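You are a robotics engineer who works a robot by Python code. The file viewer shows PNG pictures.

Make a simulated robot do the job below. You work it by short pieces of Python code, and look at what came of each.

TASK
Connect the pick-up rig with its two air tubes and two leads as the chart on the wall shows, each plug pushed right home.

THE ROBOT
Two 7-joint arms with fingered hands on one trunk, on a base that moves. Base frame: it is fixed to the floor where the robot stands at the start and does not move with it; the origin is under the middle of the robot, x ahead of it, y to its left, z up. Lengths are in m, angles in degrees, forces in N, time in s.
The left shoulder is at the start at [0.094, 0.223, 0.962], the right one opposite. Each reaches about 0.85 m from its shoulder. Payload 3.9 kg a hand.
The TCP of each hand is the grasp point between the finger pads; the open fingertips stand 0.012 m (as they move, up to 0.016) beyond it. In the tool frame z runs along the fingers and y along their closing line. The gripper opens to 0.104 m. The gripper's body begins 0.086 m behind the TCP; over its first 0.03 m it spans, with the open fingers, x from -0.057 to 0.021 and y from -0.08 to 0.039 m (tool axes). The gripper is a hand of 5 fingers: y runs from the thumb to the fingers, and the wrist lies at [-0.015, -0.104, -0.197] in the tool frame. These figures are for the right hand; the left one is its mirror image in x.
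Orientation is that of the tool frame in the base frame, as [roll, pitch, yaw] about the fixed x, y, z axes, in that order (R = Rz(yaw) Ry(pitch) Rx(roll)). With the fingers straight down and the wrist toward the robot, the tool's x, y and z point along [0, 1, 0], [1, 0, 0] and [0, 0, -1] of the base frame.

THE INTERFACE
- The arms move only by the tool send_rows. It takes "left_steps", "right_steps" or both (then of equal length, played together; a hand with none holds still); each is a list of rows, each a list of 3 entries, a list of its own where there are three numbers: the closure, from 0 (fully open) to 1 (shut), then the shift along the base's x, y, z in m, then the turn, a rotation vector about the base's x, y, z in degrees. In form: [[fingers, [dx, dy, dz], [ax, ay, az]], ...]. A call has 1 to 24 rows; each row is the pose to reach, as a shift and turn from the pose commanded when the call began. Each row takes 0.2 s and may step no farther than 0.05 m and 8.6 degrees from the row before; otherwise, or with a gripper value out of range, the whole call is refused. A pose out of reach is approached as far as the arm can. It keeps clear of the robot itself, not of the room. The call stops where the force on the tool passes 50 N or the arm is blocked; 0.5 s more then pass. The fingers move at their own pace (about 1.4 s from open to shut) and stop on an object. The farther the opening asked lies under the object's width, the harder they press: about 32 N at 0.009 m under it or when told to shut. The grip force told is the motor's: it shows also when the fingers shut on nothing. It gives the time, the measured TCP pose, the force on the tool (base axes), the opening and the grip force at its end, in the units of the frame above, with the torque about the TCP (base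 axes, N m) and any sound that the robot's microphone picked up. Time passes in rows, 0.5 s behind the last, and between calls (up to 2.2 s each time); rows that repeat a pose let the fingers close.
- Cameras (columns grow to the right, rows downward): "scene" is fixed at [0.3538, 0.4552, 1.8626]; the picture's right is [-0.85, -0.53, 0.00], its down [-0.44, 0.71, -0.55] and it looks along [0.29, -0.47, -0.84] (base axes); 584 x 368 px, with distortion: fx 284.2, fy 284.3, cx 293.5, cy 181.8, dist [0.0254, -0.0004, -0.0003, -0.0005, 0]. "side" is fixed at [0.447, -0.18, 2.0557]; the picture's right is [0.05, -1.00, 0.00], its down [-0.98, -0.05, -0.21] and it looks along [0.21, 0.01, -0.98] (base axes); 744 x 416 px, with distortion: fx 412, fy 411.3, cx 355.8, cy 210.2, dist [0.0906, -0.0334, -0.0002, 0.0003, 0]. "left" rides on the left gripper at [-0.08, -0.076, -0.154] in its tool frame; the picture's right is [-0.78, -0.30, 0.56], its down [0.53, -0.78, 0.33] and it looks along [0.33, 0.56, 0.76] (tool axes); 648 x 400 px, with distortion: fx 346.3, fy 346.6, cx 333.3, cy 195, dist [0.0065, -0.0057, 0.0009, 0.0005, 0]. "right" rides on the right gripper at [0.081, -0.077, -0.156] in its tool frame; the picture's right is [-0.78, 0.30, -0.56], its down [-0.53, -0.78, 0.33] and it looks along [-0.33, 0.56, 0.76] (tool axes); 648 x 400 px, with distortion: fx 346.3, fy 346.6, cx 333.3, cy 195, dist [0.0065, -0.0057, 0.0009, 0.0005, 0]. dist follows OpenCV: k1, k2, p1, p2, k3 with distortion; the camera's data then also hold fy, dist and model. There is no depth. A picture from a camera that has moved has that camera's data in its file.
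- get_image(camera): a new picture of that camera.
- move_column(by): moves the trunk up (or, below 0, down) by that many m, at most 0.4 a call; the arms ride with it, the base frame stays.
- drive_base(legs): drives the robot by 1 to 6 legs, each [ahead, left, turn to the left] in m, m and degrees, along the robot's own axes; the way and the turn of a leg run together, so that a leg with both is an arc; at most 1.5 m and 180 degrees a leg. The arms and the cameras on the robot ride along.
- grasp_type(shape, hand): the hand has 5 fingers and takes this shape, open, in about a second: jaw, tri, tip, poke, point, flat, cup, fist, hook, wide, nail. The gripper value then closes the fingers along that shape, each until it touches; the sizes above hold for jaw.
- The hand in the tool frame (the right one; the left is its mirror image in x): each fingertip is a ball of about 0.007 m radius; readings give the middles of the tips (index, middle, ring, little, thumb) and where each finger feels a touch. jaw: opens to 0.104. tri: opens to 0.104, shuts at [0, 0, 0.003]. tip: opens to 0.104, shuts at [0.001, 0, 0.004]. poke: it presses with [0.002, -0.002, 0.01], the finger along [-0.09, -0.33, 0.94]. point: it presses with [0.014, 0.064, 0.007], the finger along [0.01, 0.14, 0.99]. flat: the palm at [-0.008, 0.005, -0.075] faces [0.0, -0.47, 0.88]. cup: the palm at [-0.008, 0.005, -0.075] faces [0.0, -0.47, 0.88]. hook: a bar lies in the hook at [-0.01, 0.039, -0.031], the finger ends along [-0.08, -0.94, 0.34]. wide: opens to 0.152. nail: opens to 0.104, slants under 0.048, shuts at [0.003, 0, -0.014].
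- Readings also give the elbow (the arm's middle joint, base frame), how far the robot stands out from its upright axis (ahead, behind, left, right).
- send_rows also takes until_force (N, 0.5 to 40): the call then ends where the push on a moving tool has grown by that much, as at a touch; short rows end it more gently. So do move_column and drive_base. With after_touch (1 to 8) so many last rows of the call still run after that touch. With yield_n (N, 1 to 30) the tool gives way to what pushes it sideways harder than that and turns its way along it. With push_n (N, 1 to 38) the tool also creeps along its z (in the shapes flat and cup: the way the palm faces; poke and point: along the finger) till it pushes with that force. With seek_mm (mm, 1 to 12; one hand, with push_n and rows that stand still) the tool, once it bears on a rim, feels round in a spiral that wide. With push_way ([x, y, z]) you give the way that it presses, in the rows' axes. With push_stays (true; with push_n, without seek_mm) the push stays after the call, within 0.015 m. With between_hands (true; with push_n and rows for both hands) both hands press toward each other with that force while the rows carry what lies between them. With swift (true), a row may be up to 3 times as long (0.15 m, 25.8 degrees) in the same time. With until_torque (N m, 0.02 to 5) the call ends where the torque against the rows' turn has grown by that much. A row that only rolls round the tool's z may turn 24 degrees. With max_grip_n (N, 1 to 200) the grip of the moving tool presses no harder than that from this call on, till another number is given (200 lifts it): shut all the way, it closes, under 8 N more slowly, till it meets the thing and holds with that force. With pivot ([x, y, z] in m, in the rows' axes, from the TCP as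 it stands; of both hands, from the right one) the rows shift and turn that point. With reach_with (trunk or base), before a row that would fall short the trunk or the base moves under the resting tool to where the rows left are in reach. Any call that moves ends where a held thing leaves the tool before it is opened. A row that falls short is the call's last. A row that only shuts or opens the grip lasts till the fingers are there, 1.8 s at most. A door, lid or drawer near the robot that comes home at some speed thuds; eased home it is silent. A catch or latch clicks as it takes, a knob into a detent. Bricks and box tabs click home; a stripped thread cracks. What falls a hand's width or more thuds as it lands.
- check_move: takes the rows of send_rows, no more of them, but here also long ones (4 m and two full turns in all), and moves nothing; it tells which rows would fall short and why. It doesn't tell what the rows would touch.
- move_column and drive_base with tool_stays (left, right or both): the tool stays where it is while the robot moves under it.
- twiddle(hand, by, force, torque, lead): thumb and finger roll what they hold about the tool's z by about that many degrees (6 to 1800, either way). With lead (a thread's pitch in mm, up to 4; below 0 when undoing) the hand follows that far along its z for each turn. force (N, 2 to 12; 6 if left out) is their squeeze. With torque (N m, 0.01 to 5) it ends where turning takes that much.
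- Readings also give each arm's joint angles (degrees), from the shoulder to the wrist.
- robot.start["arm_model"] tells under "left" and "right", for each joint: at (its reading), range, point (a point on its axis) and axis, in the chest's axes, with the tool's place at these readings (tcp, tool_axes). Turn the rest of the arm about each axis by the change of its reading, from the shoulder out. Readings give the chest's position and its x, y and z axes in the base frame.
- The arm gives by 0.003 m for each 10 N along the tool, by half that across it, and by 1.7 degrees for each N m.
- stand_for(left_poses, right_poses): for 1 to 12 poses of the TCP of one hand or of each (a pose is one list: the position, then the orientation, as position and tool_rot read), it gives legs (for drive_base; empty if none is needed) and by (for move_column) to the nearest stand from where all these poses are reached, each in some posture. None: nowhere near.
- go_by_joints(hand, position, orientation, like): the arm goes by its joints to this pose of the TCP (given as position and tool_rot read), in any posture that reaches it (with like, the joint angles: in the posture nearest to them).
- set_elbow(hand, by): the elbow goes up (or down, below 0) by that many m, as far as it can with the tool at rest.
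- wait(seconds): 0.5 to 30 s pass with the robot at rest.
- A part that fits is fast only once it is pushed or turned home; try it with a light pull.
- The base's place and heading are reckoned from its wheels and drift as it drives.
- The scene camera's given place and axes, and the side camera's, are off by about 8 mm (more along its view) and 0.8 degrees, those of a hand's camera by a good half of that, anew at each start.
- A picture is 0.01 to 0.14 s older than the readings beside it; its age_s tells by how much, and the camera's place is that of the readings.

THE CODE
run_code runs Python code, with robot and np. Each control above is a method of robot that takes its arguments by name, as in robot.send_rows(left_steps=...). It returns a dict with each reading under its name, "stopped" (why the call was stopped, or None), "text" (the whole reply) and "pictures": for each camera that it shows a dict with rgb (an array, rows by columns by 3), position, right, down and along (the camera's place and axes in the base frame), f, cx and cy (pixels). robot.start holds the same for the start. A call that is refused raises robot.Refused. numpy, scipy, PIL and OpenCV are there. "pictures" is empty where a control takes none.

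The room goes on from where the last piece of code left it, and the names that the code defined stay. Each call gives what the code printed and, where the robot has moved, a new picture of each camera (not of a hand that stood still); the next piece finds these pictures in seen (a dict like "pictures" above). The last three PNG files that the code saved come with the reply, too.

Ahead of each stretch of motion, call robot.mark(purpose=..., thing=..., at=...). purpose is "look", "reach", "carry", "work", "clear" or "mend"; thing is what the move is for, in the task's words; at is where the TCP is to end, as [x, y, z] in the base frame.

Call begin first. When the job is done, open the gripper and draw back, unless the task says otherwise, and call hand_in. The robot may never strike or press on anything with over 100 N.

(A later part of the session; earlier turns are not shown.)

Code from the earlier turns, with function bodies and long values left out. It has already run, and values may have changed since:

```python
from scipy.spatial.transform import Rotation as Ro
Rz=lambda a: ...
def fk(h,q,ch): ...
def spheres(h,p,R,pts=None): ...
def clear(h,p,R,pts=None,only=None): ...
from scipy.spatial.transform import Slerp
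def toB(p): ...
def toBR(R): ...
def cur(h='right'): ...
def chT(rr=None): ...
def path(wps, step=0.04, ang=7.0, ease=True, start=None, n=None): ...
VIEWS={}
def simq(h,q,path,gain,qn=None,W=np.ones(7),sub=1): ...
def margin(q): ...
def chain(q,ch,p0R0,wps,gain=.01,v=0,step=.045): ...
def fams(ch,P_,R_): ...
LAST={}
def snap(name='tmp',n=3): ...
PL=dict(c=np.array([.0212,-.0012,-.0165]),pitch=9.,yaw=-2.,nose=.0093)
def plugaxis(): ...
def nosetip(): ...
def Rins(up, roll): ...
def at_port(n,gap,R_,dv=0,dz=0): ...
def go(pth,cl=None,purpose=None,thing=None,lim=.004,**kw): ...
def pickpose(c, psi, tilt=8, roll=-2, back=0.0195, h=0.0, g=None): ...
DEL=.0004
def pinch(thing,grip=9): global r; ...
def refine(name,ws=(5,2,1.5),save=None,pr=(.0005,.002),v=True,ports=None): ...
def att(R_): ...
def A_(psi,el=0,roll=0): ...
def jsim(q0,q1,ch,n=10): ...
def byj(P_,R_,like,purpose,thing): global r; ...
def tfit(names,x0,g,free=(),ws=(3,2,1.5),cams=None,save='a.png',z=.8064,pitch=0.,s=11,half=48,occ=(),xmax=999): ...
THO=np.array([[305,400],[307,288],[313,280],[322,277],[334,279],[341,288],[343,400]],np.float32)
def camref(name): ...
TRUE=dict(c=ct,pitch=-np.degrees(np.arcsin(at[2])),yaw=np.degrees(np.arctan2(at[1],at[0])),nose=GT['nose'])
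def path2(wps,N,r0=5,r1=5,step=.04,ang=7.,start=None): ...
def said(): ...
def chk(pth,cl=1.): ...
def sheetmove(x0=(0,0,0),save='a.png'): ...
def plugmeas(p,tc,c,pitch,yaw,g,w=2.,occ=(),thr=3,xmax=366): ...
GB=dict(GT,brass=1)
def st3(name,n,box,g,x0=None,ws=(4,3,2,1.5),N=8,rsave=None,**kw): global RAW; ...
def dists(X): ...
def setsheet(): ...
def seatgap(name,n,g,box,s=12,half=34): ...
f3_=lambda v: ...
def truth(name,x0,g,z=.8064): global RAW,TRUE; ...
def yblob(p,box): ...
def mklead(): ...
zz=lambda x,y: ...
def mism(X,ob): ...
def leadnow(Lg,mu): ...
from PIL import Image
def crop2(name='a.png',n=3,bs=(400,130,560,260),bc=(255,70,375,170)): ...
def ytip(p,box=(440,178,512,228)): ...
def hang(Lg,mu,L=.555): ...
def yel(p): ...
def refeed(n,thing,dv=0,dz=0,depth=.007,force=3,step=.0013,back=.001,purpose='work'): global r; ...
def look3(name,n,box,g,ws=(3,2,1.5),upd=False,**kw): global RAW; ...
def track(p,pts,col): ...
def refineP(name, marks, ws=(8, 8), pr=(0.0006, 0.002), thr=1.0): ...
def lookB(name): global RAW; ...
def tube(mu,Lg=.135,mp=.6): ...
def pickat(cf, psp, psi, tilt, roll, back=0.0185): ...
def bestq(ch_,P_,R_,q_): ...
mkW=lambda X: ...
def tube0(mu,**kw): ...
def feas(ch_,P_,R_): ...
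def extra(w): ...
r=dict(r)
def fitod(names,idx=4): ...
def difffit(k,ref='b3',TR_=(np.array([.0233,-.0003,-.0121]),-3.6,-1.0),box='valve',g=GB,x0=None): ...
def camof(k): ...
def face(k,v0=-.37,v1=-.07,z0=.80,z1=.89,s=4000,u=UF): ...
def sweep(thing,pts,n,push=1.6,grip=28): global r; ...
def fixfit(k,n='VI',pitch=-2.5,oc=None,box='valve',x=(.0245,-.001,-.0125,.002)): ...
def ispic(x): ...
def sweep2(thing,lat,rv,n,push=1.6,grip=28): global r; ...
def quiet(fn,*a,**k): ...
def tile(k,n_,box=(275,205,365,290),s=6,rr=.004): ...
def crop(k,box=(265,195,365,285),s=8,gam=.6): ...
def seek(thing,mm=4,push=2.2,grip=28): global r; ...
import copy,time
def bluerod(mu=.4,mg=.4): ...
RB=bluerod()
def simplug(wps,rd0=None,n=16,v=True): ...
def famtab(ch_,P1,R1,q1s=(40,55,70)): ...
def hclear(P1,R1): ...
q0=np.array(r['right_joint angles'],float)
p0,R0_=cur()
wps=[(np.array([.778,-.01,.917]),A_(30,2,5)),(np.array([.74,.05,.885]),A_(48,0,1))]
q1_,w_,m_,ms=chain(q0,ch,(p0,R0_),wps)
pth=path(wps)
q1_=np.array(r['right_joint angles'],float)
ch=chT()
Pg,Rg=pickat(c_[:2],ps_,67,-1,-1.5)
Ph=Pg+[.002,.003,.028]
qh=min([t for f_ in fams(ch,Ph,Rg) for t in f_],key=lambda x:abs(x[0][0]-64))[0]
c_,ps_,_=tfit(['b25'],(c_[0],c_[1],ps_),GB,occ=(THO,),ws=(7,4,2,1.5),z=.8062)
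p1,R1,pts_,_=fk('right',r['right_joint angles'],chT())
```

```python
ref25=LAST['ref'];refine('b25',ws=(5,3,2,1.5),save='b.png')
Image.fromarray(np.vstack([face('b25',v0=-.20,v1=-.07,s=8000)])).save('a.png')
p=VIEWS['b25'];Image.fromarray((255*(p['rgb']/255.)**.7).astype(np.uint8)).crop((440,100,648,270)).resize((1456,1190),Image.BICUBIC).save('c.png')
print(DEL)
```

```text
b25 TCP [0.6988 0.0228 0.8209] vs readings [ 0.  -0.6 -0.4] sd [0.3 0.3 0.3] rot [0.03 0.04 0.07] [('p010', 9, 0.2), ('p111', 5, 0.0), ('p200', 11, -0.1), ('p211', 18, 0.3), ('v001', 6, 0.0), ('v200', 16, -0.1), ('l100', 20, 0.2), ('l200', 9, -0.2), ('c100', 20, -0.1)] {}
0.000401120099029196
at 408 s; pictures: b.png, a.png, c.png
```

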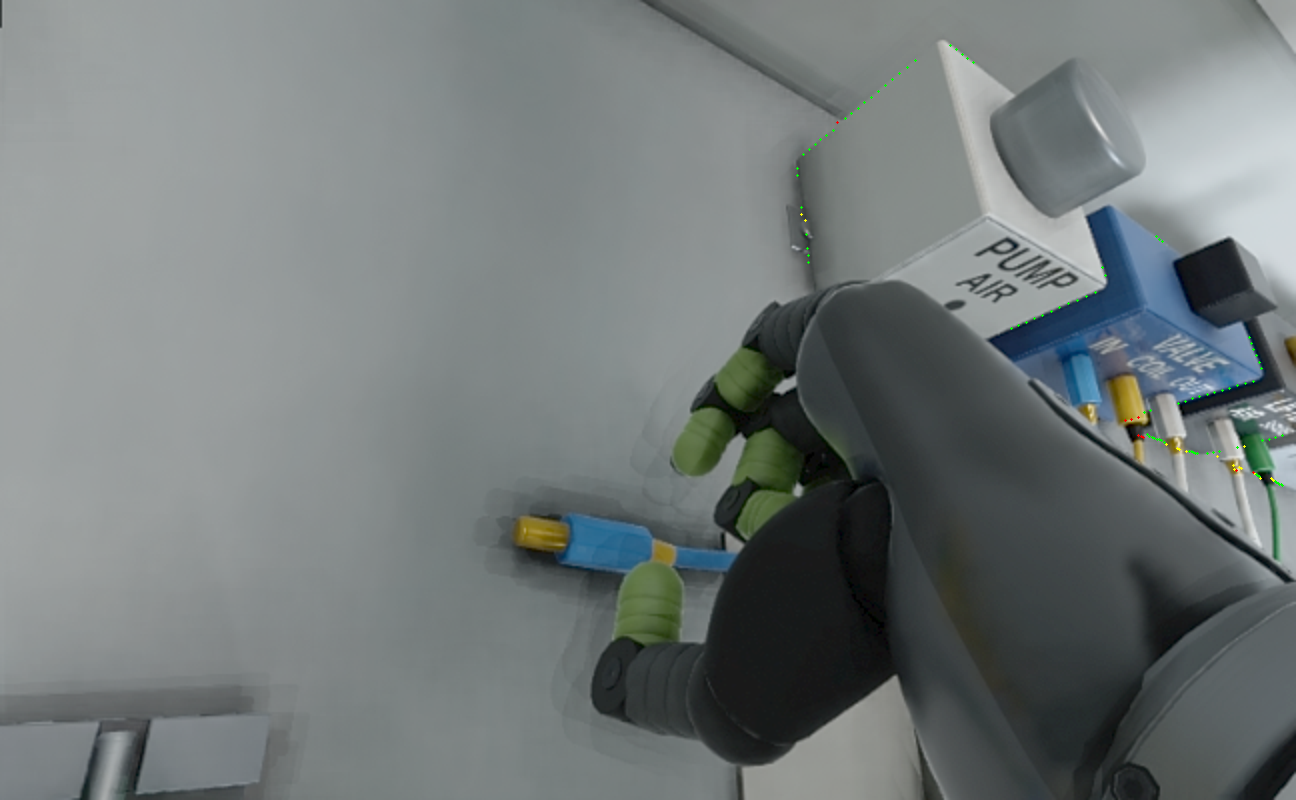

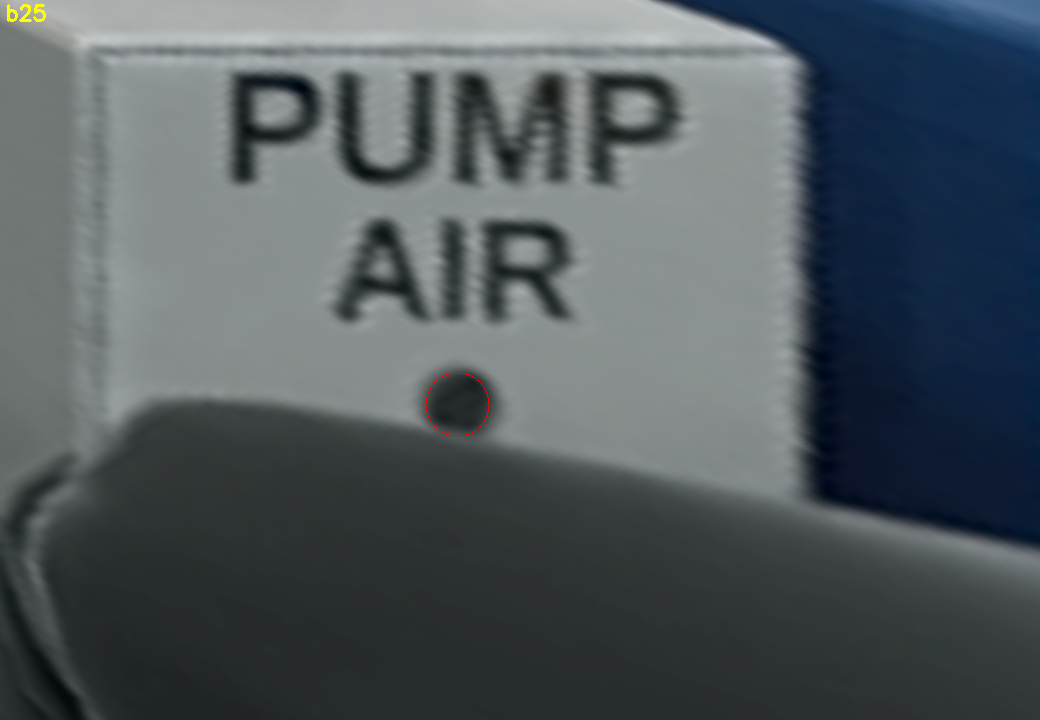

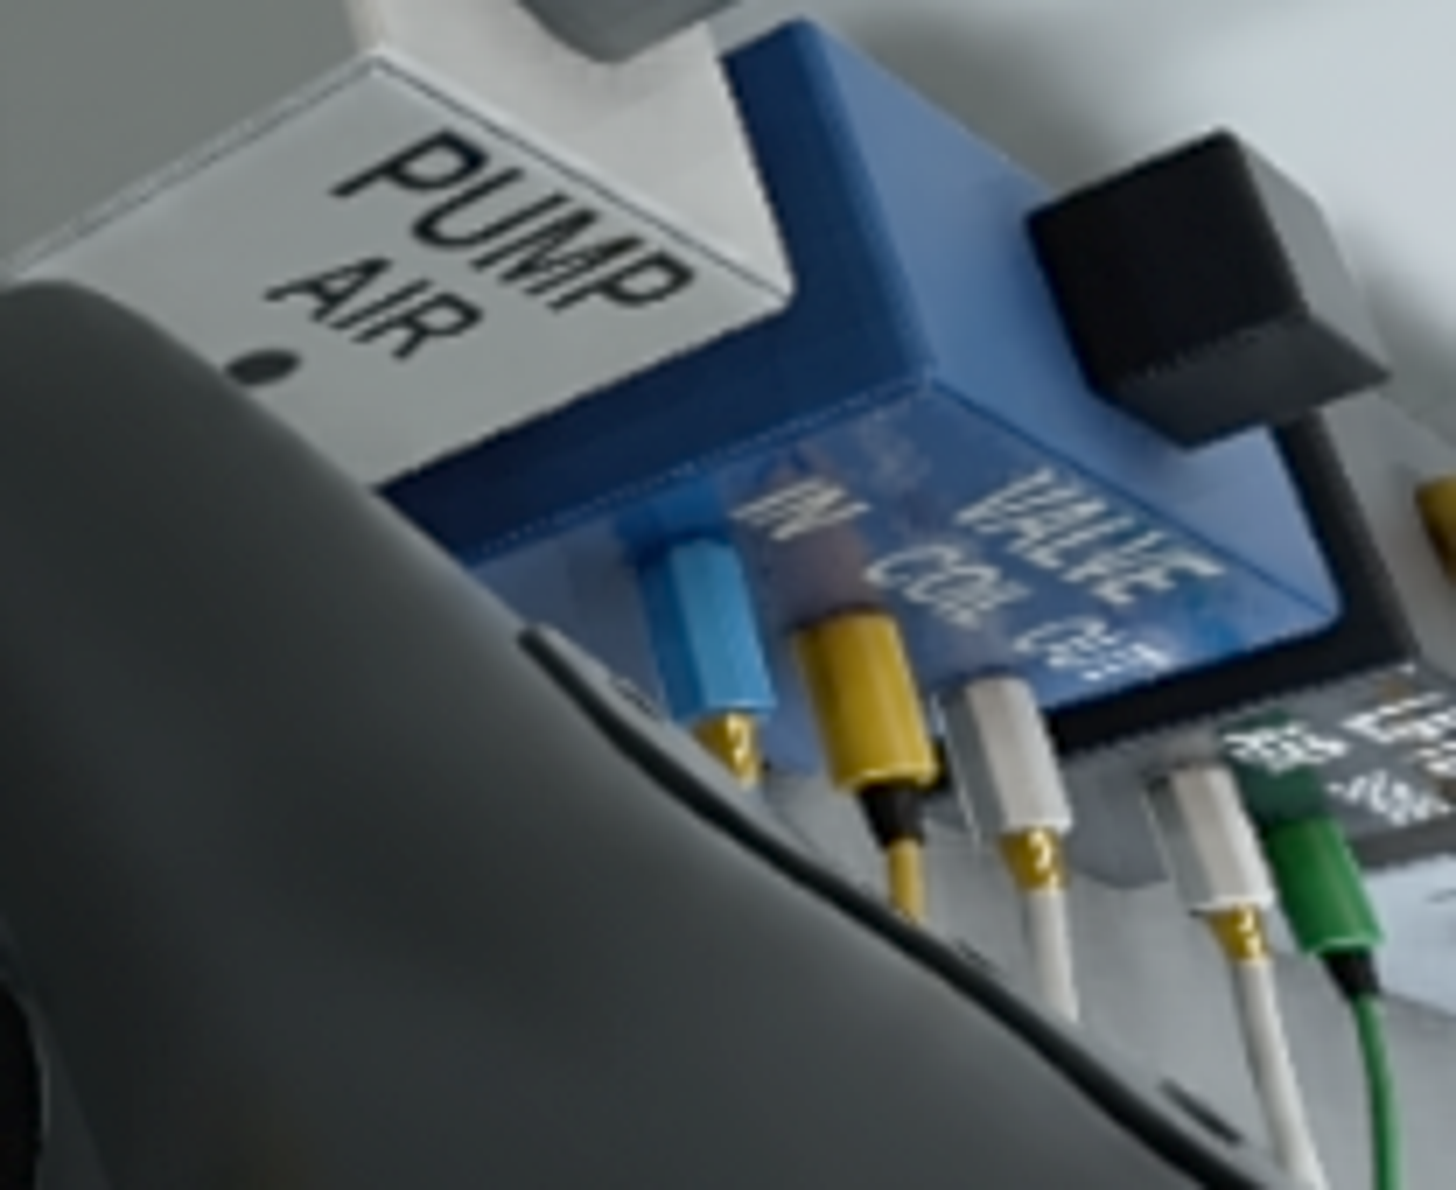

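```python
c_,ps_,_=tfit(['b25'],(c_[0],c_[1],ps_),GB,occ=(THO,),ws=(2,1.5),z=.8066,save=None)
Pg,Rg=pickat(c_[:2],ps_,67,-1,-1.5,back=.0195);print(Pg.round(4))
pin0=c_[:2]-.0195*(Rz(ps_)@[1,0,0])[:2]
pinK=pin0+[.034+.005,-.004];Pk,Rk=pickpose(np.r_[pinK,0]+Rz(66)@[.0195,0,0],66,1,-1.5,.0195);print(Pk.round(4),hclear(Pk,Rk))
sl_=Slerp([0,1],Ro.from_matrix([Rg,Rk]));H_=np.array([0,0,.0015])
wp=[(Pg+[.001,.002,.019],Rg),(Pg+[0,0,.008],Rg),(Pg+[0,0,.0025],Rg)]+[(Pg+(Pk-Pg)*t+H_,sl_(t).as_matrix()) for t in(.08,.3,.58,.84,1.)]
qq=np.array(r['right_joint angles'],float)
for p_,RR in wp:
    qq=simq('right',qq,[(chT(),p_,RR)],.01);p1,R1,pts_,_=fk('right',qq,chT());print(qq.round(0),clear('right',p1,R1,pts_,only=('fore','elbow','upper','wrist','cam')),hclear(p_,RR))
```

```text
['b25'] front [0.6983 0.043  0.8066] psi 86.1 {} rms 0.94
[0.6966 0.0196 0.7931]
[0.7357 0.016  0.7929] (0.008, 'wrist', np.int64(17))
[  58.   73. -129.  131. -142.   90.   14.] (0.018, 'fore', 'sheet') (0.017, 'hand', np.int64(14))
[  56.   71. -129.  129. -143.   89.   15.] (0.018, 'fore', 'sheet') (0.016, 'hand', np.int64(14))
[  55.   70. -128.  128. -143.   89.   15.] (0.019, 'fore', 'sheet') (0.017, 'hand', np.int64(14))
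[  55.   71. -128.  128. -143.   88.   15.] (0.018, 'fore', 'sheet') (0.017, 'hand', np.int64(14))
[  55.   73. -128.  127. -145.   87.   14.] (0.015, 'wrist', 'sheet') (0.015, 'wrist', np.int64(17))
[  54.   74. -128.  127. -146.   86.   13.] (0.011, 'wrist', 'sheet') (0.011, 'wrist', np.int64(17))
[  54.   76. -127.  126. -147.   85.   12.] (0.009, 'wrist', 'sheet') (0.009, 'wrist', np.int64(17))
[  54.   77. -127.  126. -147.   84.   11.] (0.008, 'wrist', 'sheet') (0.008, 'wrist', np.int64(17))
at 408 s; pictures: none, as the robot has not moved
```

```python
pinK=pin0+[.040+.006,-.0045];Pk,Rk=pickpose(np.r_[pinK,0]+Rz(62)@[.0195,0,0],62,-.5,-1.5,.0195);print(Pk.round(4),hclear(Pk,Rk))
sl_=Slerp([0,1],Ro.from_matrix([Rg,Rk]))
wp=[(Pg+[.001,.002,.019],Rg),(Pg+[0,.001,.008],Rg),(Pg+[0,.001,.0025],Rg)]+[(Pg+(Pk-Pg)*t+H_+[0,.003*np.sin(np.pi*t)+.001*(1-t),0],sl_(t).as_matrix()) for t in(.06,.25,.5,.73,.92,1.)]
qq=np.array(r['right_joint angles'],float);w_=(9,)
for p_,RR in wp:
    qq=simq('right',qq,[(chT(),p_,RR)],.01);p1,R1,pts_,_=fk('right',qq,chT());w_=min(w_,clear('right',p1,R1,pts_,only=('fore','elbow','upper','wrist','cam')),hclear(p_,RR)[:2])
print(w_);assert w_[0]>.014
P_,R_=LAST['ref'];r=dict(r);r['right_position']=toB(P_).tolist();r['right_tool_rot']=Ro.from_matrix(toBR(R_)).as_euler('xyz',degrees=True).tolist()
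go(wp,[.74]*len(wp),'reach','blue tube');said()
snap('b26',10);camref('b26')
c2_,ps2_,_=tfit(['b26'],(*(pin0+[.040,-.0045]+.0195*(Rz(66)@[1,0,0])[:2]),66),GB,occ=(THO,),ws=(9,6,4,2,1.5),z=.8066)
```

```text
[0.7423 0.0153 0.793 ] (0.021, 'wrist', np.int64(17))
(0.017, 'hand')
t 410.3 stopped None | pos [0.7373, 0.069, 0.7955] T [0.7402 0.0212 0.7955] rot [178.2, 0.7, 66.1] F [-0.6, 0.2, -0.3] w 0.0268 0.1 q [52.7, 78.4, -123.5, 124.0, -142.4, 83.0, 9.2] el [0.8287, 0.0601, 1.2153] chest [0.2962, -0.079, 1.2731]
    right joints allow a turn about the tool's z of : [210.0, -20.0]
   now [0.7417 0.0167 0.7955] aim [0.7423 0.0153 0.7945] elbow [ 0.83 -0.    1.21] (0.021, 'wrist', 'sheet')
    []
   ref [0.7415 0.0174 0.7949] [62, -1, -2] readings [0.7417 0.0167 0.7955]
['b26'] front [0.7434 0.0357 0.8066] psi 64.4 {} rms 1.05
at 410 s; pictures: scene, right, side, a.png
```

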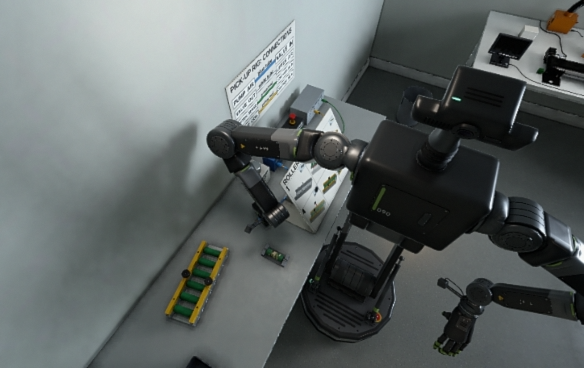

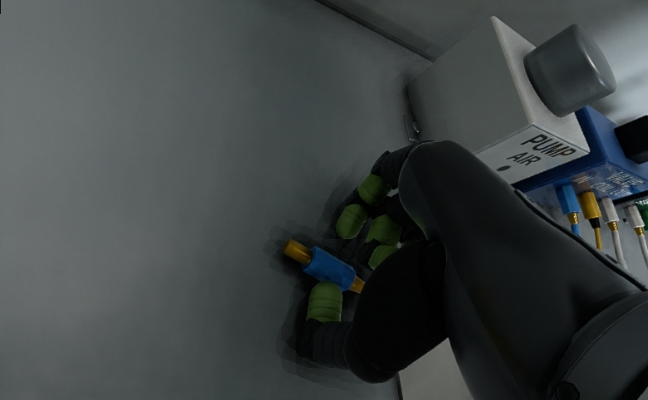

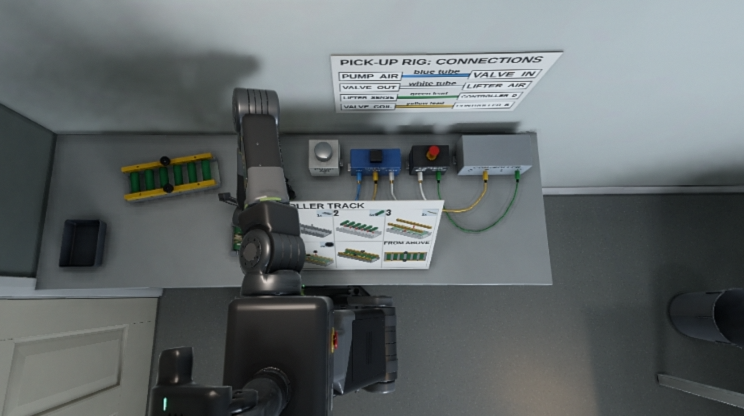

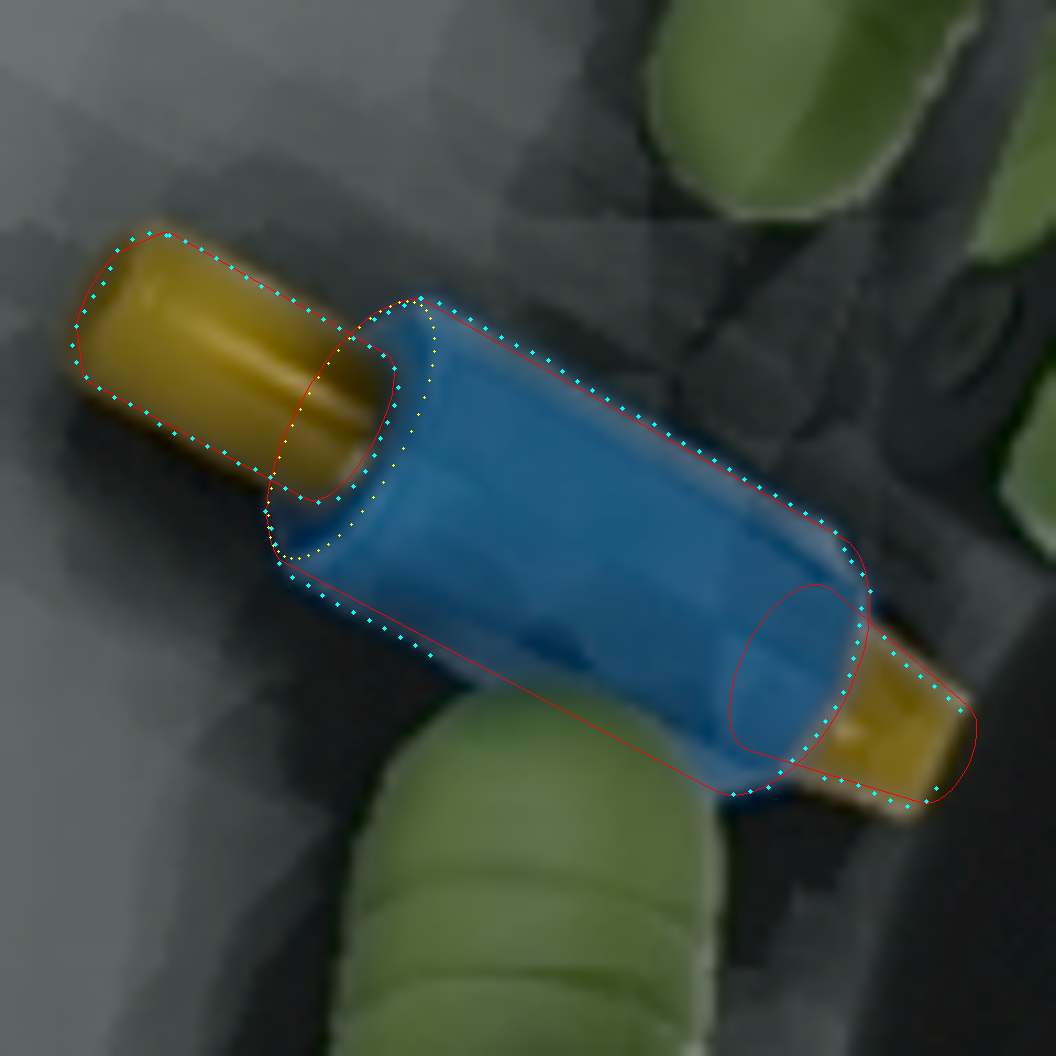

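```python
P_,R_=LAST['ref'];ct=R_.T@(c2_-P_);print('front in tool',ct.round(4));axp=Rz(ps2_)@[1,0,0];sh=ct[0]-.0232
r=dict(r);r['right_position']=toB(P_).tolist();r['right_tool_rot']=Ro.from_matrix(toBR(R_)).as_euler('xyz',degrees=True).tolist()
wp=[(P_+axp*sh*.5,R_),(P_+axp*sh-[0,0,.0005],R_)]+[(P_+axp*sh-[0,0,d_],R_) for d_ in(.0018,.0032,.0046)]
go(wp,[.74]*len(wp),'reach','blue tube',until_force=2.5);said()
snap('b27',10);camref('b27')
c3_,ps3_,_=tfit(['b27'],(c2_[0],c2_[1],ps2_),GB,occ=(THO,),ws=(6,4,2,1.5),z=.8066)
P_,R_=LAST['ref'];print('front in tool',(R_.T@(c3_-P_)).round(4),r['right_fingertips'])
```

```text
front in tool [ 0.0169 -0.0065 -0.0121]
t 411.9 stopped stopped in row 5 (right hand): the force on the tool changed by as much as was asked; the commanded pose now lies on the row's line, as far along as the tool got | pos [0.7344, 0.0628, 0.793] T [0.7369 0.0152 0.793 ] rot [178.1, 0.7, 66.1] F [-0.7, 0.1, 0.7] w 0.027 0.1 q [51.8, 78.2, -123.7, 124.4, -143.1, 83.1, 10.3] el [0.8267, 0.0597, 1.2143] chest [0.2962, -0.0789, 1.2731]
    right_touch : [None, None, None, None, [0.0018, -0.0219, -0.0062]]
    right joints allow a turn about the tool's z of : [200.0, -20.0]
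    stopped in row 5 (right hand) : the force on the tool changed by as much as was asked; the commanded pose now lies on the row's line, as far along as the tool got
   now [0.7383 0.0108 0.793 ] aim [0.7388 0.0117 0.7903] elbow [ 0.83 -0.    1.21] (0.015, 'wrist', 'sheet')
    ["stopped in row 5 (right hand): the force on the tool changed by as much as was asked; the commanded pose now lies on the row's line, as far along as the tool got"]
   ref [0.739  0.0111 0.7932] [62, -1, -2] readings [0.7383 0.0108 0.793 ]
['b27'] front [0.7436 0.0348 0.8066] psi 64.3 {} rms 1.20
front in tool [ 0.0229 -0.0067 -0.0139] [[0.0027, 0.0222, -0.0141], [-0.0082, -0.0032, -0.0466], [-0.0246, -0.0068, -0.0569], [-0.0356, -0.0079, -0.0613], [0.0013, -0.021, -0.0146]]
at 412 s; pictures: scene, right, side, a.png
```

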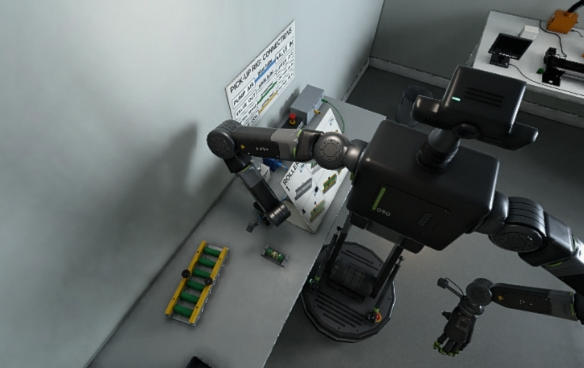

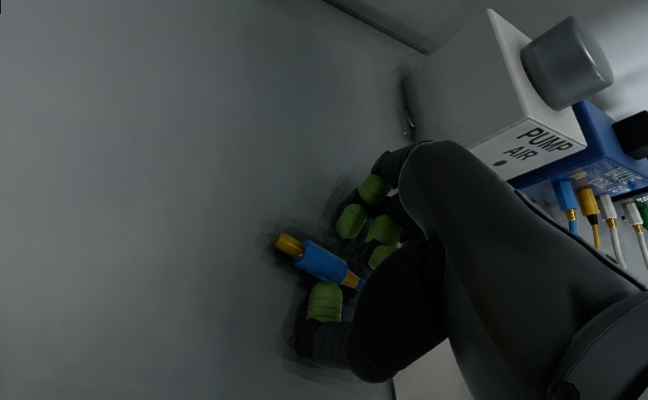

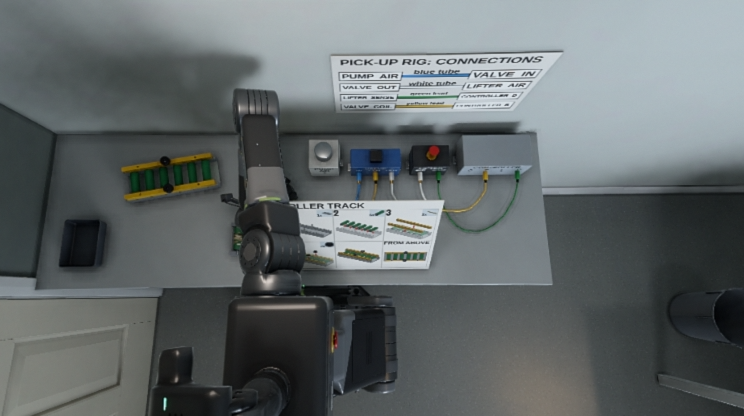

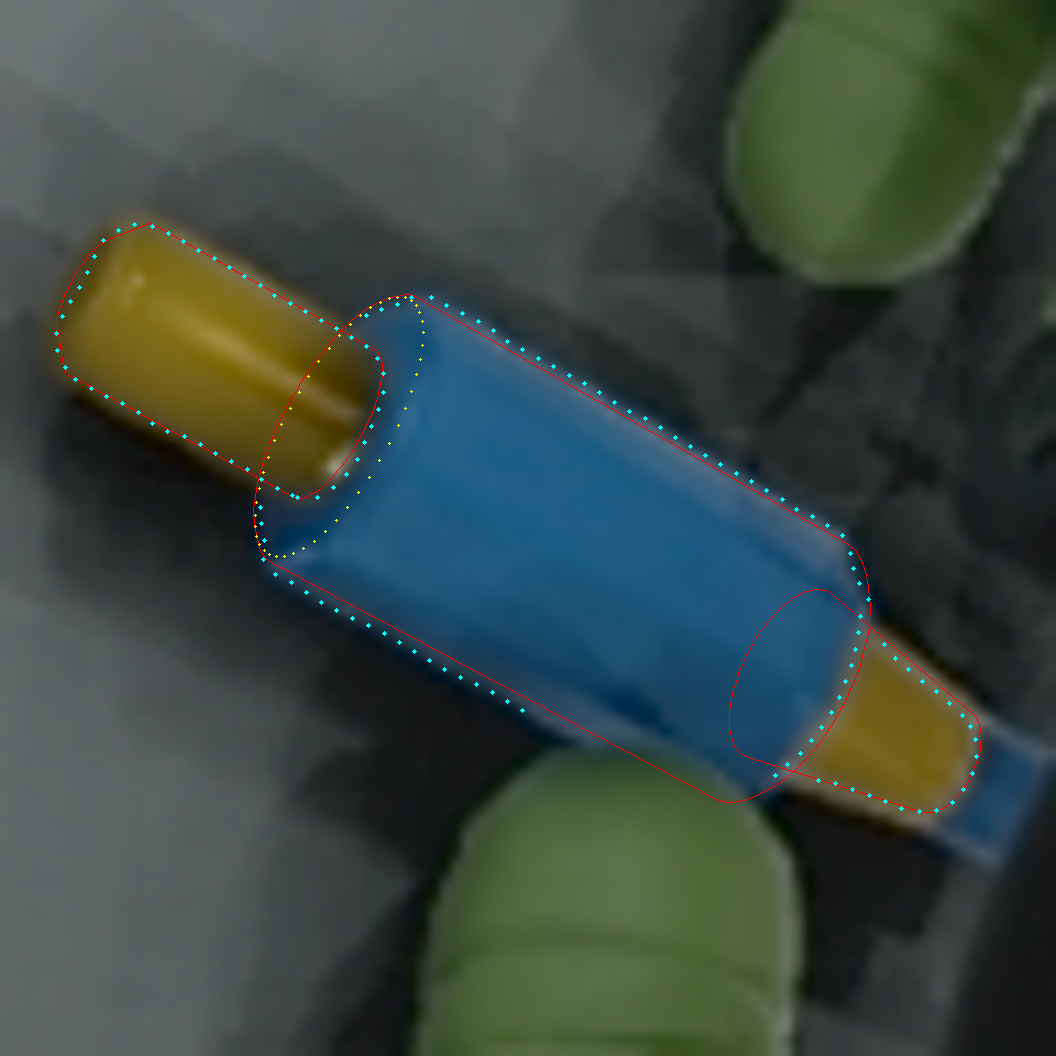

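```python
pinch('blue tube',grip=9);said()
GB2=dict(GB);GB2['rb']=.0071
x0_=c3_[:2]+.007*(Rz(-28)@[1,0,0])[:2]
truth('b28',(x0_[0],x0_[1],62),GB2,z=.8068);print(r['right_fingertips'])
```

```text
t 414.0 stopped None | pos [0.7363, 0.0625, 0.7921] T [0.7388 0.0148 0.7921] rot [178.1, 0.6, 66.0] F [0.8, -1.1, 4.6] w 0.0081 8.9 q [51.7, 78.1, -123.7, 124.2, -143.2, 83.0, 10.5] el [0.8281, 0.0612, 1.2147] chest [0.2958, -0.079, 1.2731]
    right_touch : [[0.0037, 0.0066, -0.0132], None, None, None, [0.0031, -0.0099, -0.0138]]
    right joints allow a turn about the tool's z of : [200.0, -20.0]
    []
   ref [0.7403 0.0108 0.792 ] [62, -1, -2] readings [0.7402 0.0103 0.7921]
['b28'] front [0.7502 0.0322 0.8068] psi 61.1 {} rms 0.97
   table says [ 0.0234 -0.0009 -0.0151] 0.6 0.8 pinch [ 0.0033 -0.0012 -0.0149] tip [ 0.0374 -0.0007 -0.0152]
b28 c [ 0.0233 -0.0006 -0.0147] pitch 2.1(0.8) yaw -0.2 rb 0.00699 at pinch [ 0.0033 -0.0006 -0.0139] tip [ 0.0373 -0.0007 -0.0152] rms 0.28
[[0.0026, 0.0092, -0.0135], [-0.0077, -0.0034, -0.0557], [-0.0254, -0.0056, -0.0637], [-0.0361, -0.0075, -0.0694], [0.0038, -0.0141, -0.0155]]
at 414 s; pictures: scene, right, side, a.png
```

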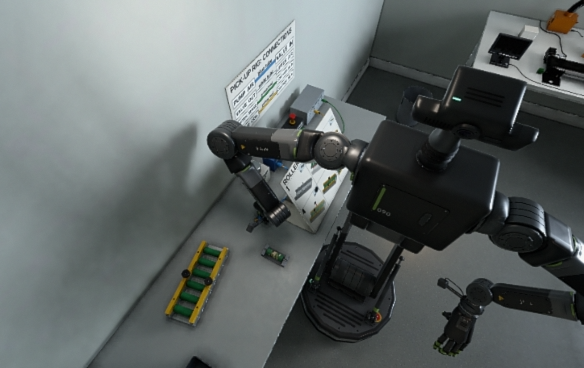

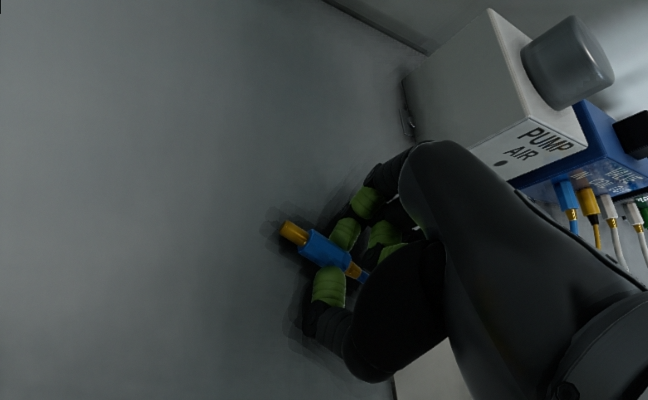

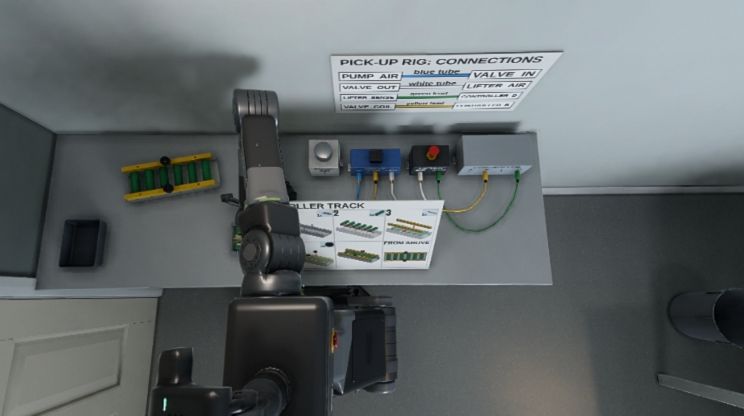

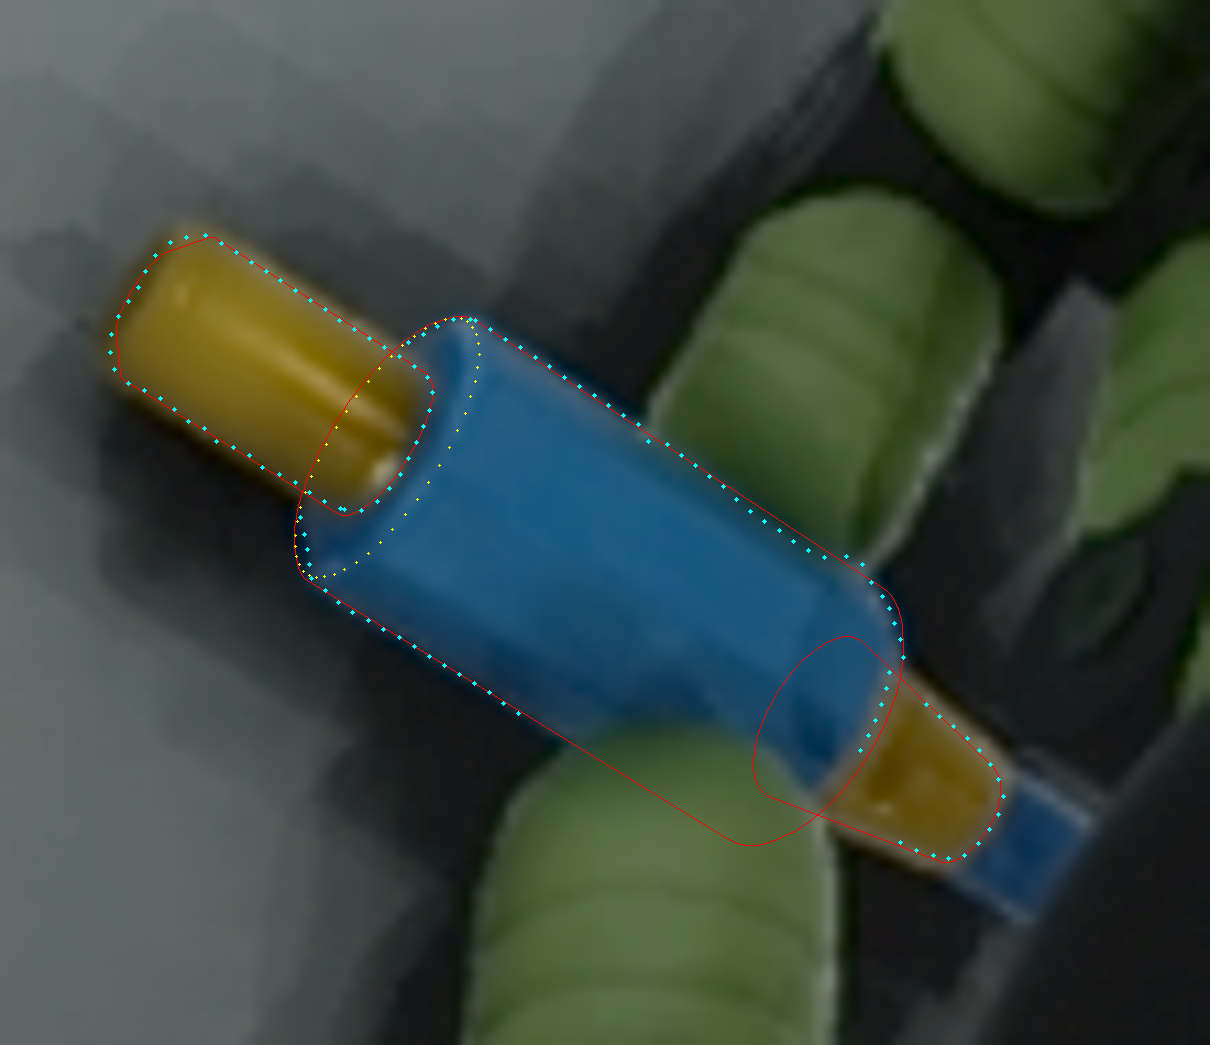

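```python
TR28=(TRUE['c'].copy(),TRUE['pitch'],TRUE['yaw']);print(PL)
PIN=np.array([.0035,-.001,-.0147])
def hp(u,v,z,psi,el,roll):
    R1=A_(psi,el,roll);return np.array([u,v,z])-R1@PIN,R1
def allclear(P1,R1):
    X,rr,nm_=spheres('right',P1,R1);X=np.vstack([X,P1+R1@nosetip()]);rr=np.r_[rr,.004];d=dists(X);o=[((v-rr).min(),k) for k,v in d.items() if k not in('table','plate')];return min(o)
Rend=Rins(0,6);Pend=at_port('PA',.011,Rend,dz=.001);print(Pend.round(4),att(Rend),allclear(Pend,Rend),allclear(at_port('PA',-.014,Rend),Rend))
p0,R0_=cur()
def mk(x):return [hp(*x[:6]),hp(*x[6:12]),hp(*x[12:18]),(Pend,Rend)]
x0=np.array([.752,.016,.822,55,-1,8, .76,-.025,.836,42,-1,18, .76,-.085,.84,20,0,12.]);sc=np.tile([.004,.006,.003,3,1.5,3],3)
def cost(x):
    pth=path(mk(x),start=(p0,R0_),step=.012,ang=4,ease=False)
    cl=np.array([allclear(*w)[0] for w in pth[:-3]]);return 1e4*(np.maximum(0,.022-cl)**2).sum()+.02*(((x-x0)/sc)**2).sum()
rng=np.random.default_rng(0);xb=x0.copy();cb=cost(xb);print(cb)
for i in range(700):
    x=xb+sc*rng.normal(size=18)*(rng.random(18)<.3)*.8;c1=cost(x)
    if c1<cb:xb,cb=x,c1
print(cb,xb.reshape(3,6).round(3))
pth=path(mk(xb),start=(p0,R0_),step=.02,ang=6,ease=False);qq=np.array(r['right_joint angles'],float)
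rd_=copy.deepcopy(RB)
for t in np.linspace(0,1,7)[1:]:rd_.step(np.array([.696,.026,.8066])*(1-t)+t*(p0+R0_@PIN),Rz(87-26*t)@[1,0,0])
for p_,RR in pth:
    qq=simq('right',qq,[(chT(),p_,RR)],.01);p1,R1,pts_,_=fk('right',qq,chT());rd_.step(p_+RR@PIN,RR@plugaxis())
    print((p_+RR@PIN).round(3),att(RR),qq.round(0),clear('right',p1,R1,pts_,only=('fore','elbow','upper')),'%.3f %s'%allclear(p_,RR),'N %.2f'%sum(k[3] for k in rd_.cr),(RR.T@rd_.M).round(3))
```

```text
{'c': array([ 0.0234, -0.0009, -0.0151]), 'pitch': np.float64(0.5696878850856515), 'yaw': np.float64(0.8411571877467683), 'nose': 0.014}
[ 0.7587 -0.1269  0.8256] [1, 0, 6] (np.float64(0.007038565294001823), 'pump') (np.float64(-0.004), 'pump')
14.263617305510026
1.0512661107721841 [[ 0.749  0.02   0.822 53.945 -1.902  7.66 ]
 [ 0.753 -0.014  0.831 35.955 -3.186 12.125]
 [ 0.75  -0.083  0.838 11.742 -4.484  7.525]]
[0.745 0.019 0.815] [58, -1, 3] [  53.   83. -122.  125. -140.   78.    7.] (0.023, 'fore', 'sheet') 0.025 sheet N 0.42 [-0.     0.007 -0.011]
[0.749 0.02  0.821] [55, -2, 7] [  54.   88. -120.  125. -137.   73.    4.] (0.026, 'fore', 'sheet') 0.029 sheet N 0.40 [-0.     0.009 -0.013]
[0.751 0.016 0.825] [49, -2, 9] [  54.   91. -119.  125. -134.   70.    4.] (0.03, 'fore', 'sheet') 0.031 sheet N 0.54 [-0.     0.009 -0.016]
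[0.752 0.005 0.828] [44, -2, 10] [  53.   93. -118.  125. -131.   67.    6.] (0.029, 'fore', 'sheet') 0.029 sheet N 0.72 [-0.     0.006 -0.019]
[ 0.752 -0.008  0.83 ] [38, -3, 12] [  52.   96. -118.  125. -129.   64.    8.] (0.027, 'fore', 'sheet') 0.025 sheet N 0.88 [-0.     0.002 -0.023]
[ 0.753 -0.022  0.832] [33, -3, 12] [  51.   97. -118.  125. -127.   62.   10.] (0.027, 'fore', 'sheet') 0.023 sheet N 0.98 [-0.    -0.001 -0.026]
[ 0.752 -0.037  0.834] [27, -4, 10] [  50.   98. -118.  125. -124.   61.   13.] (0.027, 'fore', 'sheet') 0.021 pump N 1.06 [-0.    -0.003 -0.03 ]
[ 0.751 -0.054  0.836] [21, -4, 9] [  49.  100. -119.  125. -122.   59.   16.] (0.027, 'fore', 'sheet') 0.021 sheet N 0.98 [-0.    -0.004 -0.03 ]
[ 0.75  -0.072  0.837] [15, -4, 8] [  48.  101. -119.  125. -119.   57.   18.] (0.028, 'fore', 'sheet') 0.022 sheet N 0.68 [-0.    -0.001 -0.025]
[ 0.75  -0.09   0.838] [10, -4, 7] [  47.  102. -120.  125. -118.   55.   21.] (0.031, 'fore', 'sheet') 0.020 pump N 0.09 [-0.     0.006 -0.002]
[ 0.755 -0.108  0.839] [5, -2, 7] [  46.  103. -122.  125. -118.   53.   25.] (0.035, 'fore', 'sheet') 0.015 pump N 0.00 [-0.     0.011  0.001]
[ 0.762 -0.127  0.84 ] [1, 0, 6] [  44.  104. -123.  124. -118.   50.   27.] (0.043, 'fore', 'sheet') 0.007 pump N 0.00 [-0.     0.011  0.004]
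at 414 s; pictures: none, as the robot has not moved
```

```python
RB2=copy.deepcopy(RB)
for t in np.linspace(0,1,7)[1:]:RB2.step(np.array([.696,.026,.8066])*(1-t)+t*(p0+R0_@PIN),Rz(87-26*t)@[1,0,0])
print('now N',[round(k[3],2) for k in RB2.cr])
def evalcarry(wps):
    pth=path(wps,start=(p0,R0_),step=.016,ang=6,ease=False);qq=np.array(r['right_joint angles'],float);rd_=copy.deepcopy(RB2)
    for p_,RR in pth:
        qq=simq('right',qq,[(chT(),p_,RR)],.01);p1,R1,pts_,_=fk('right',qq,chT());rd_.step(p_+RR@PIN,RR@plugaxis())
        print((p_+RR@PIN).round(3),att(RR),qq.round(0),clear('right',p1,R1,pts_,only=('fore','elbow','upper')),'%.3f %s'%allclear(p_,RR),'N %.2f'%sum(k[3] for k in rd_.cr),(RR.T@rd_.M).round(3))
    print()
W1=[hp(.753,.018,.825,57,-1,8),hp(.766,-.018,.855,45,-1,17),hp(.764,-.08,.864,23,-1,13),hp(.760,-.115,.848,6,0,7),(Pend,Rend)];evalcarry(W1)
W2=[hp(.755,.017,.825,57,0,8),hp(.77,-.018,.86,46,1,19),hp(.768,-.075,.875,27,2,16),hp(.760,-.118,.855,7,1,7),(Pend,Rend)];evalcarry(W2)
```

```text
now N [np.float64(0.5)]
[0.747 0.018 0.816] [59, -1, 3] [  53.   84. -122.  125. -142.   77.    6.] (0.019, 'fore', 'sheet') 0.021 sheet N 0.37 [-0.     0.008 -0.009]
[0.753 0.018 0.826] [57, -1, 8] [  54.   90. -120.  126. -140.   71.    2.] (0.022, 'fore', 'sheet') 0.022 sheet N 0.28 [-0.     0.011 -0.008]
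[0.759 0.011 0.837] [53, -1, 11] [  54.   96. -119.  127. -138.   67.    1.] (0.02, 'fore', 'sheet') 0.018 sheet N 0.29 [-0.     0.012 -0.006]
[ 0.764 -0.004  0.848] [49, -1, 14] [  53.  102. -119.  129. -137.   62.   -1.] (0.017, 'fore', 'sheet') 0.011 sheet N 0.28 [-0.     0.013 -0.003]
[ 0.766 -0.019  0.855] [45, -1, 17] [  52.  106. -119.  130. -136.   57.   -1.] (0.018, 'fore', 'sheet') 0.012 sheet N 0.22 [-0.     0.013 -0.001]
[ 0.766 -0.034  0.859] [39, -1, 16] [  51.  107. -119.  130. -134.   57.    3.] (0.016, 'fore', 'sheet') 0.010 pump N 0.19 [-0.     0.012  0.001]
[ 0.765 -0.05   0.861] [34, -1, 15] [  51.  108. -120.  131. -133.   57.    7.] (0.016, 'fore', 'sheet') 0.006 pump N 0.07 [-0.     0.013  0.005]
[ 0.765 -0.066  0.863] [28, -1, 14] [  50.  110. -121.  131. -132.   56.   11.] (0.017, 'fore', 'sheet') 0.011 pump N 0.00 [-0.     0.013  0.008]
[ 0.764 -0.081  0.864] [23, -1, 13] [  50.  110. -122.  131. -130.   55.   14.] (0.019, 'fore', 'sheet') 0.013 sheet N 0.00 [-0.     0.012  0.007]
[ 0.763 -0.093  0.861] [17, -1, 11] [  49.  109. -123.  130. -128.   56.   18.] (0.02, 'fore', 'sheet') 0.008 pump N 0.00 [-0.     0.011  0.006]
[ 0.761 -0.103  0.855] [12, -1, 9] [  49.  108. -124.  129. -125.   55.   22.] (0.023, 'fore', 'sheet') 0.009 pump N 0.00 [-0.     0.011  0.005]
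[ 0.76  -0.114  0.848] [6, 0, 7] [  49.  106. -125.  127. -122.   54.   26.] (0.029, 'fore', 'sheet') 0.010 pump N 0.00 [-0.     0.01   0.004]
[ 0.762 -0.127  0.84 ] [1, 0, 6] [  48.  105. -126.  124. -118.   51.   27.] (0.043, 'fore', 'sheet') 0.007 pump N 0.00 [-0.     0.011  0.004]

[0.749 0.017 0.816] [59, 0, 3] [  53.   84. -122.  125. -143.   77.    7.] (0.018, 'fore', 'sheet') 0.019 sheet N 0.35 [-0.     0.007 -0.008]
[0.755 0.017 0.826] [57, 0, 8] [  53.   91. -121.  126. -142.   71.    3.] (0.019, 'fore', 'sheet') 0.018 sheet N 0.25 [-0.     0.011 -0.006]
[0.761 0.011 0.837] [53, 1, 12] [  53.   96. -119.  128. -141.   66.    2.] (0.017, 'fore', 'sheet') 0.014 sheet N 0.22 [-0.     0.012 -0.004]
[ 0.767 -0.002  0.849] [50, 1, 15] [  53.  102. -119.  129. -140.   61.    0.] (0.015, 'fore', 'sheet') 0.009 sheet N 0.17 [-0.     0.013 -0.   ]
[ 0.77  -0.016  0.859] [47, 1, 18] [  52.  108. -119.  130. -139.   55.   -1.] (0.018, 'fore', 'sheet') 0.012 sheet N 0.09 [-0.     0.014  0.003]
[ 0.77  -0.029  0.865] [42, 1, 18] [  51.  110. -119.  131. -139.   54.    2.] (0.018, 'fore', 'sheet') 0.012 sheet N 0.05 [-0.     0.014  0.005]
[ 0.769 -0.045  0.87 ] [37, 1, 18] [  51.  111. -120.  132. -138.   54.    6.] (0.017, 'fore', 'sheet') 0.007 pump N 0.00 [-0.     0.014  0.008]
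[ 0.769 -0.061  0.874] [32, 2, 17] [  50.  113. -121.  133. -138.   54.   10.] (0.017, 'fore', 'sheet') 0.006 pump N 0.00 [-0.     0.013  0.009]
[ 0.768 -0.075  0.875] [27, 2, 16] [  50.  114. -123.  133. -138.   54.   14.] (0.016, 'fore', 'sheet') 0.009 pump N 0.00 [-0.     0.012  0.009]
[ 0.766 -0.088  0.873] [22, 1, 14] [  50.  113. -123.  133. -134.   55.   17.] (0.016, 'fore', 'sheet') 0.007 pump N 0.00 [-0.     0.011  0.009]
[ 0.763 -0.099  0.868] [17, 1, 11] [  50.  111. -124.  132. -131.   56.   21.] (0.016, 'fore', 'sheet') 0.007 pump N 0.00 [-0.     0.011  0.008]
[ 0.761 -0.11   0.862] [11, 1, 9] [  50.  109. -125.  130. -128.   56.   24.] (0.018, 'fore', 'sheet') 0.009 pump N 0.00 [-0.     0.01   0.007]
[ 0.76  -0.119  0.854] [6, 1, 7] [  49.  107. -126.  128. -124.   55.   27.] (0.025, 'fore', 'sheet') 0.009 pump N 0.00 [-0.     0.01   0.006]
[ 0.762 -0.127  0.84 ] [1, 0, 6] [  49.  105. -127.  124. -118.   51.   26.] (0.043, 'fore', 'sheet') 0.007 pump N 0.00 [-0.     0.011  0.004]
at 414 s; pictures: none, as the robot has not moved
```

```python
Pend=at_port('PA',.012,Rend,dz=.001)
W3=[hp(.751,.020,.828,55,-2,8),hp(.763,-.015,.862,40,-3.5,16),hp(.760,-.078,.870,17,-3,10),hp(.758,-.115,.852,4,-1,7),(Pend,Rend)];evalcarry(W3)
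pth=path2(W3,18,3,4);chk(pth)
```

```text
[0.746 0.019 0.817] [59, -1, 3] [  53.   84. -122.  125. -141.   78.    6.] (0.022, 'fore', 'sheet') 0.024 sheet N 0.40 [-0.     0.008 -0.011]
[0.751 0.02  0.827] [55, -2, 8] [  54.   90. -120.  126. -138.   72.    2.] (0.026, 'fore', 'sheet') 0.027 sheet N 0.33 [-0.     0.011 -0.011]
[0.755 0.015 0.839] [51, -2, 10] [  55.   95. -118.  127. -134.   69.    0.] (0.027, 'fore', 'sheet') 0.026 sheet N 0.32 [-0.     0.012 -0.011]
[0.76  0.003 0.852] [46, -3, 13] [  55.  100. -117.  128. -131.   66.   -1.] (0.027, 'fore', 'sheet') 0.021 sheet N 0.33 [-0.     0.012 -0.009]
[ 0.763 -0.012  0.861] [41, -3, 15] [  54.  105. -116.  129. -128.   61.   -2.] (0.026, 'fore', 'sheet') 0.020 sheet N 0.30 [-0.     0.012 -0.008]
[ 0.763 -0.026  0.865] [36, -4, 15] [  53.  107. -117.  130. -126.   61.    1.] (0.025, 'fore', 'sheet') 0.019 sheet N 0.32 [-0.     0.01  -0.008]
[ 0.762 -0.042  0.867] [30, -4, 13] [  52.  108. -117.  130. -125.   61.    5.] (0.023, 'fore', 'sheet') 0.015 pump N 0.27 [-0.     0.008 -0.008]
[ 0.761 -0.058  0.869] [24, -3, 12] [  52.  109. -118.  130. -123.   60.    8.] (0.022, 'fore', 'sheet') 0.016 sheet N 0.15 [-0.     0.01  -0.004]
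[ 0.76  -0.074  0.87 ] [18, -3, 10] [  51.  110. -119.  130. -121.   60.   12.] (0.023, 'fore', 'sheet') 0.017 sheet N 0.00 [-0.     0.012  0.002]
[ 0.759 -0.089  0.868] [13, -2, 9] [  50.  110. -120.  130. -120.   58.   16.] (0.025, 'fore', 'sheet') 0.011 pump N 0.00 [-0.     0.011  0.001]
[ 0.758 -0.103  0.86 ] [8, -2, 8] [  50.  109. -122.  128. -120.   56.   21.] (0.028, 'fore', 'sheet') 0.011 pump N 0.00 [-0.     0.011  0.002]
[ 0.758 -0.116  0.851] [4, -1, 7] [  49.  107. -125.  126. -119.   54.   25.] (0.033, 'fore', 'sheet') 0.011 pump N 0.00 [-0.     0.01   0.002]
[ 0.761 -0.127  0.84 ] [1, 0, 6] [  48.  105. -126.  124. -118.   51.   27.] (0.042, 'fore', 'sheet') 0.008 pump N 0.00 [-0.     0.011  0.004]

   max step 0.015 turn 4.8
   check: every row is in reach
right fingertips at the last pose, as now bent (base frame): [[0.767, -0.084, 0.838], [0.756, -0.076, 0.881], [0.739, -0.076, 0.889], [0.728, -0.077, 0.895], [0.765, -0.06, 0.841]]
at 414 s; pictures: scene, side
```

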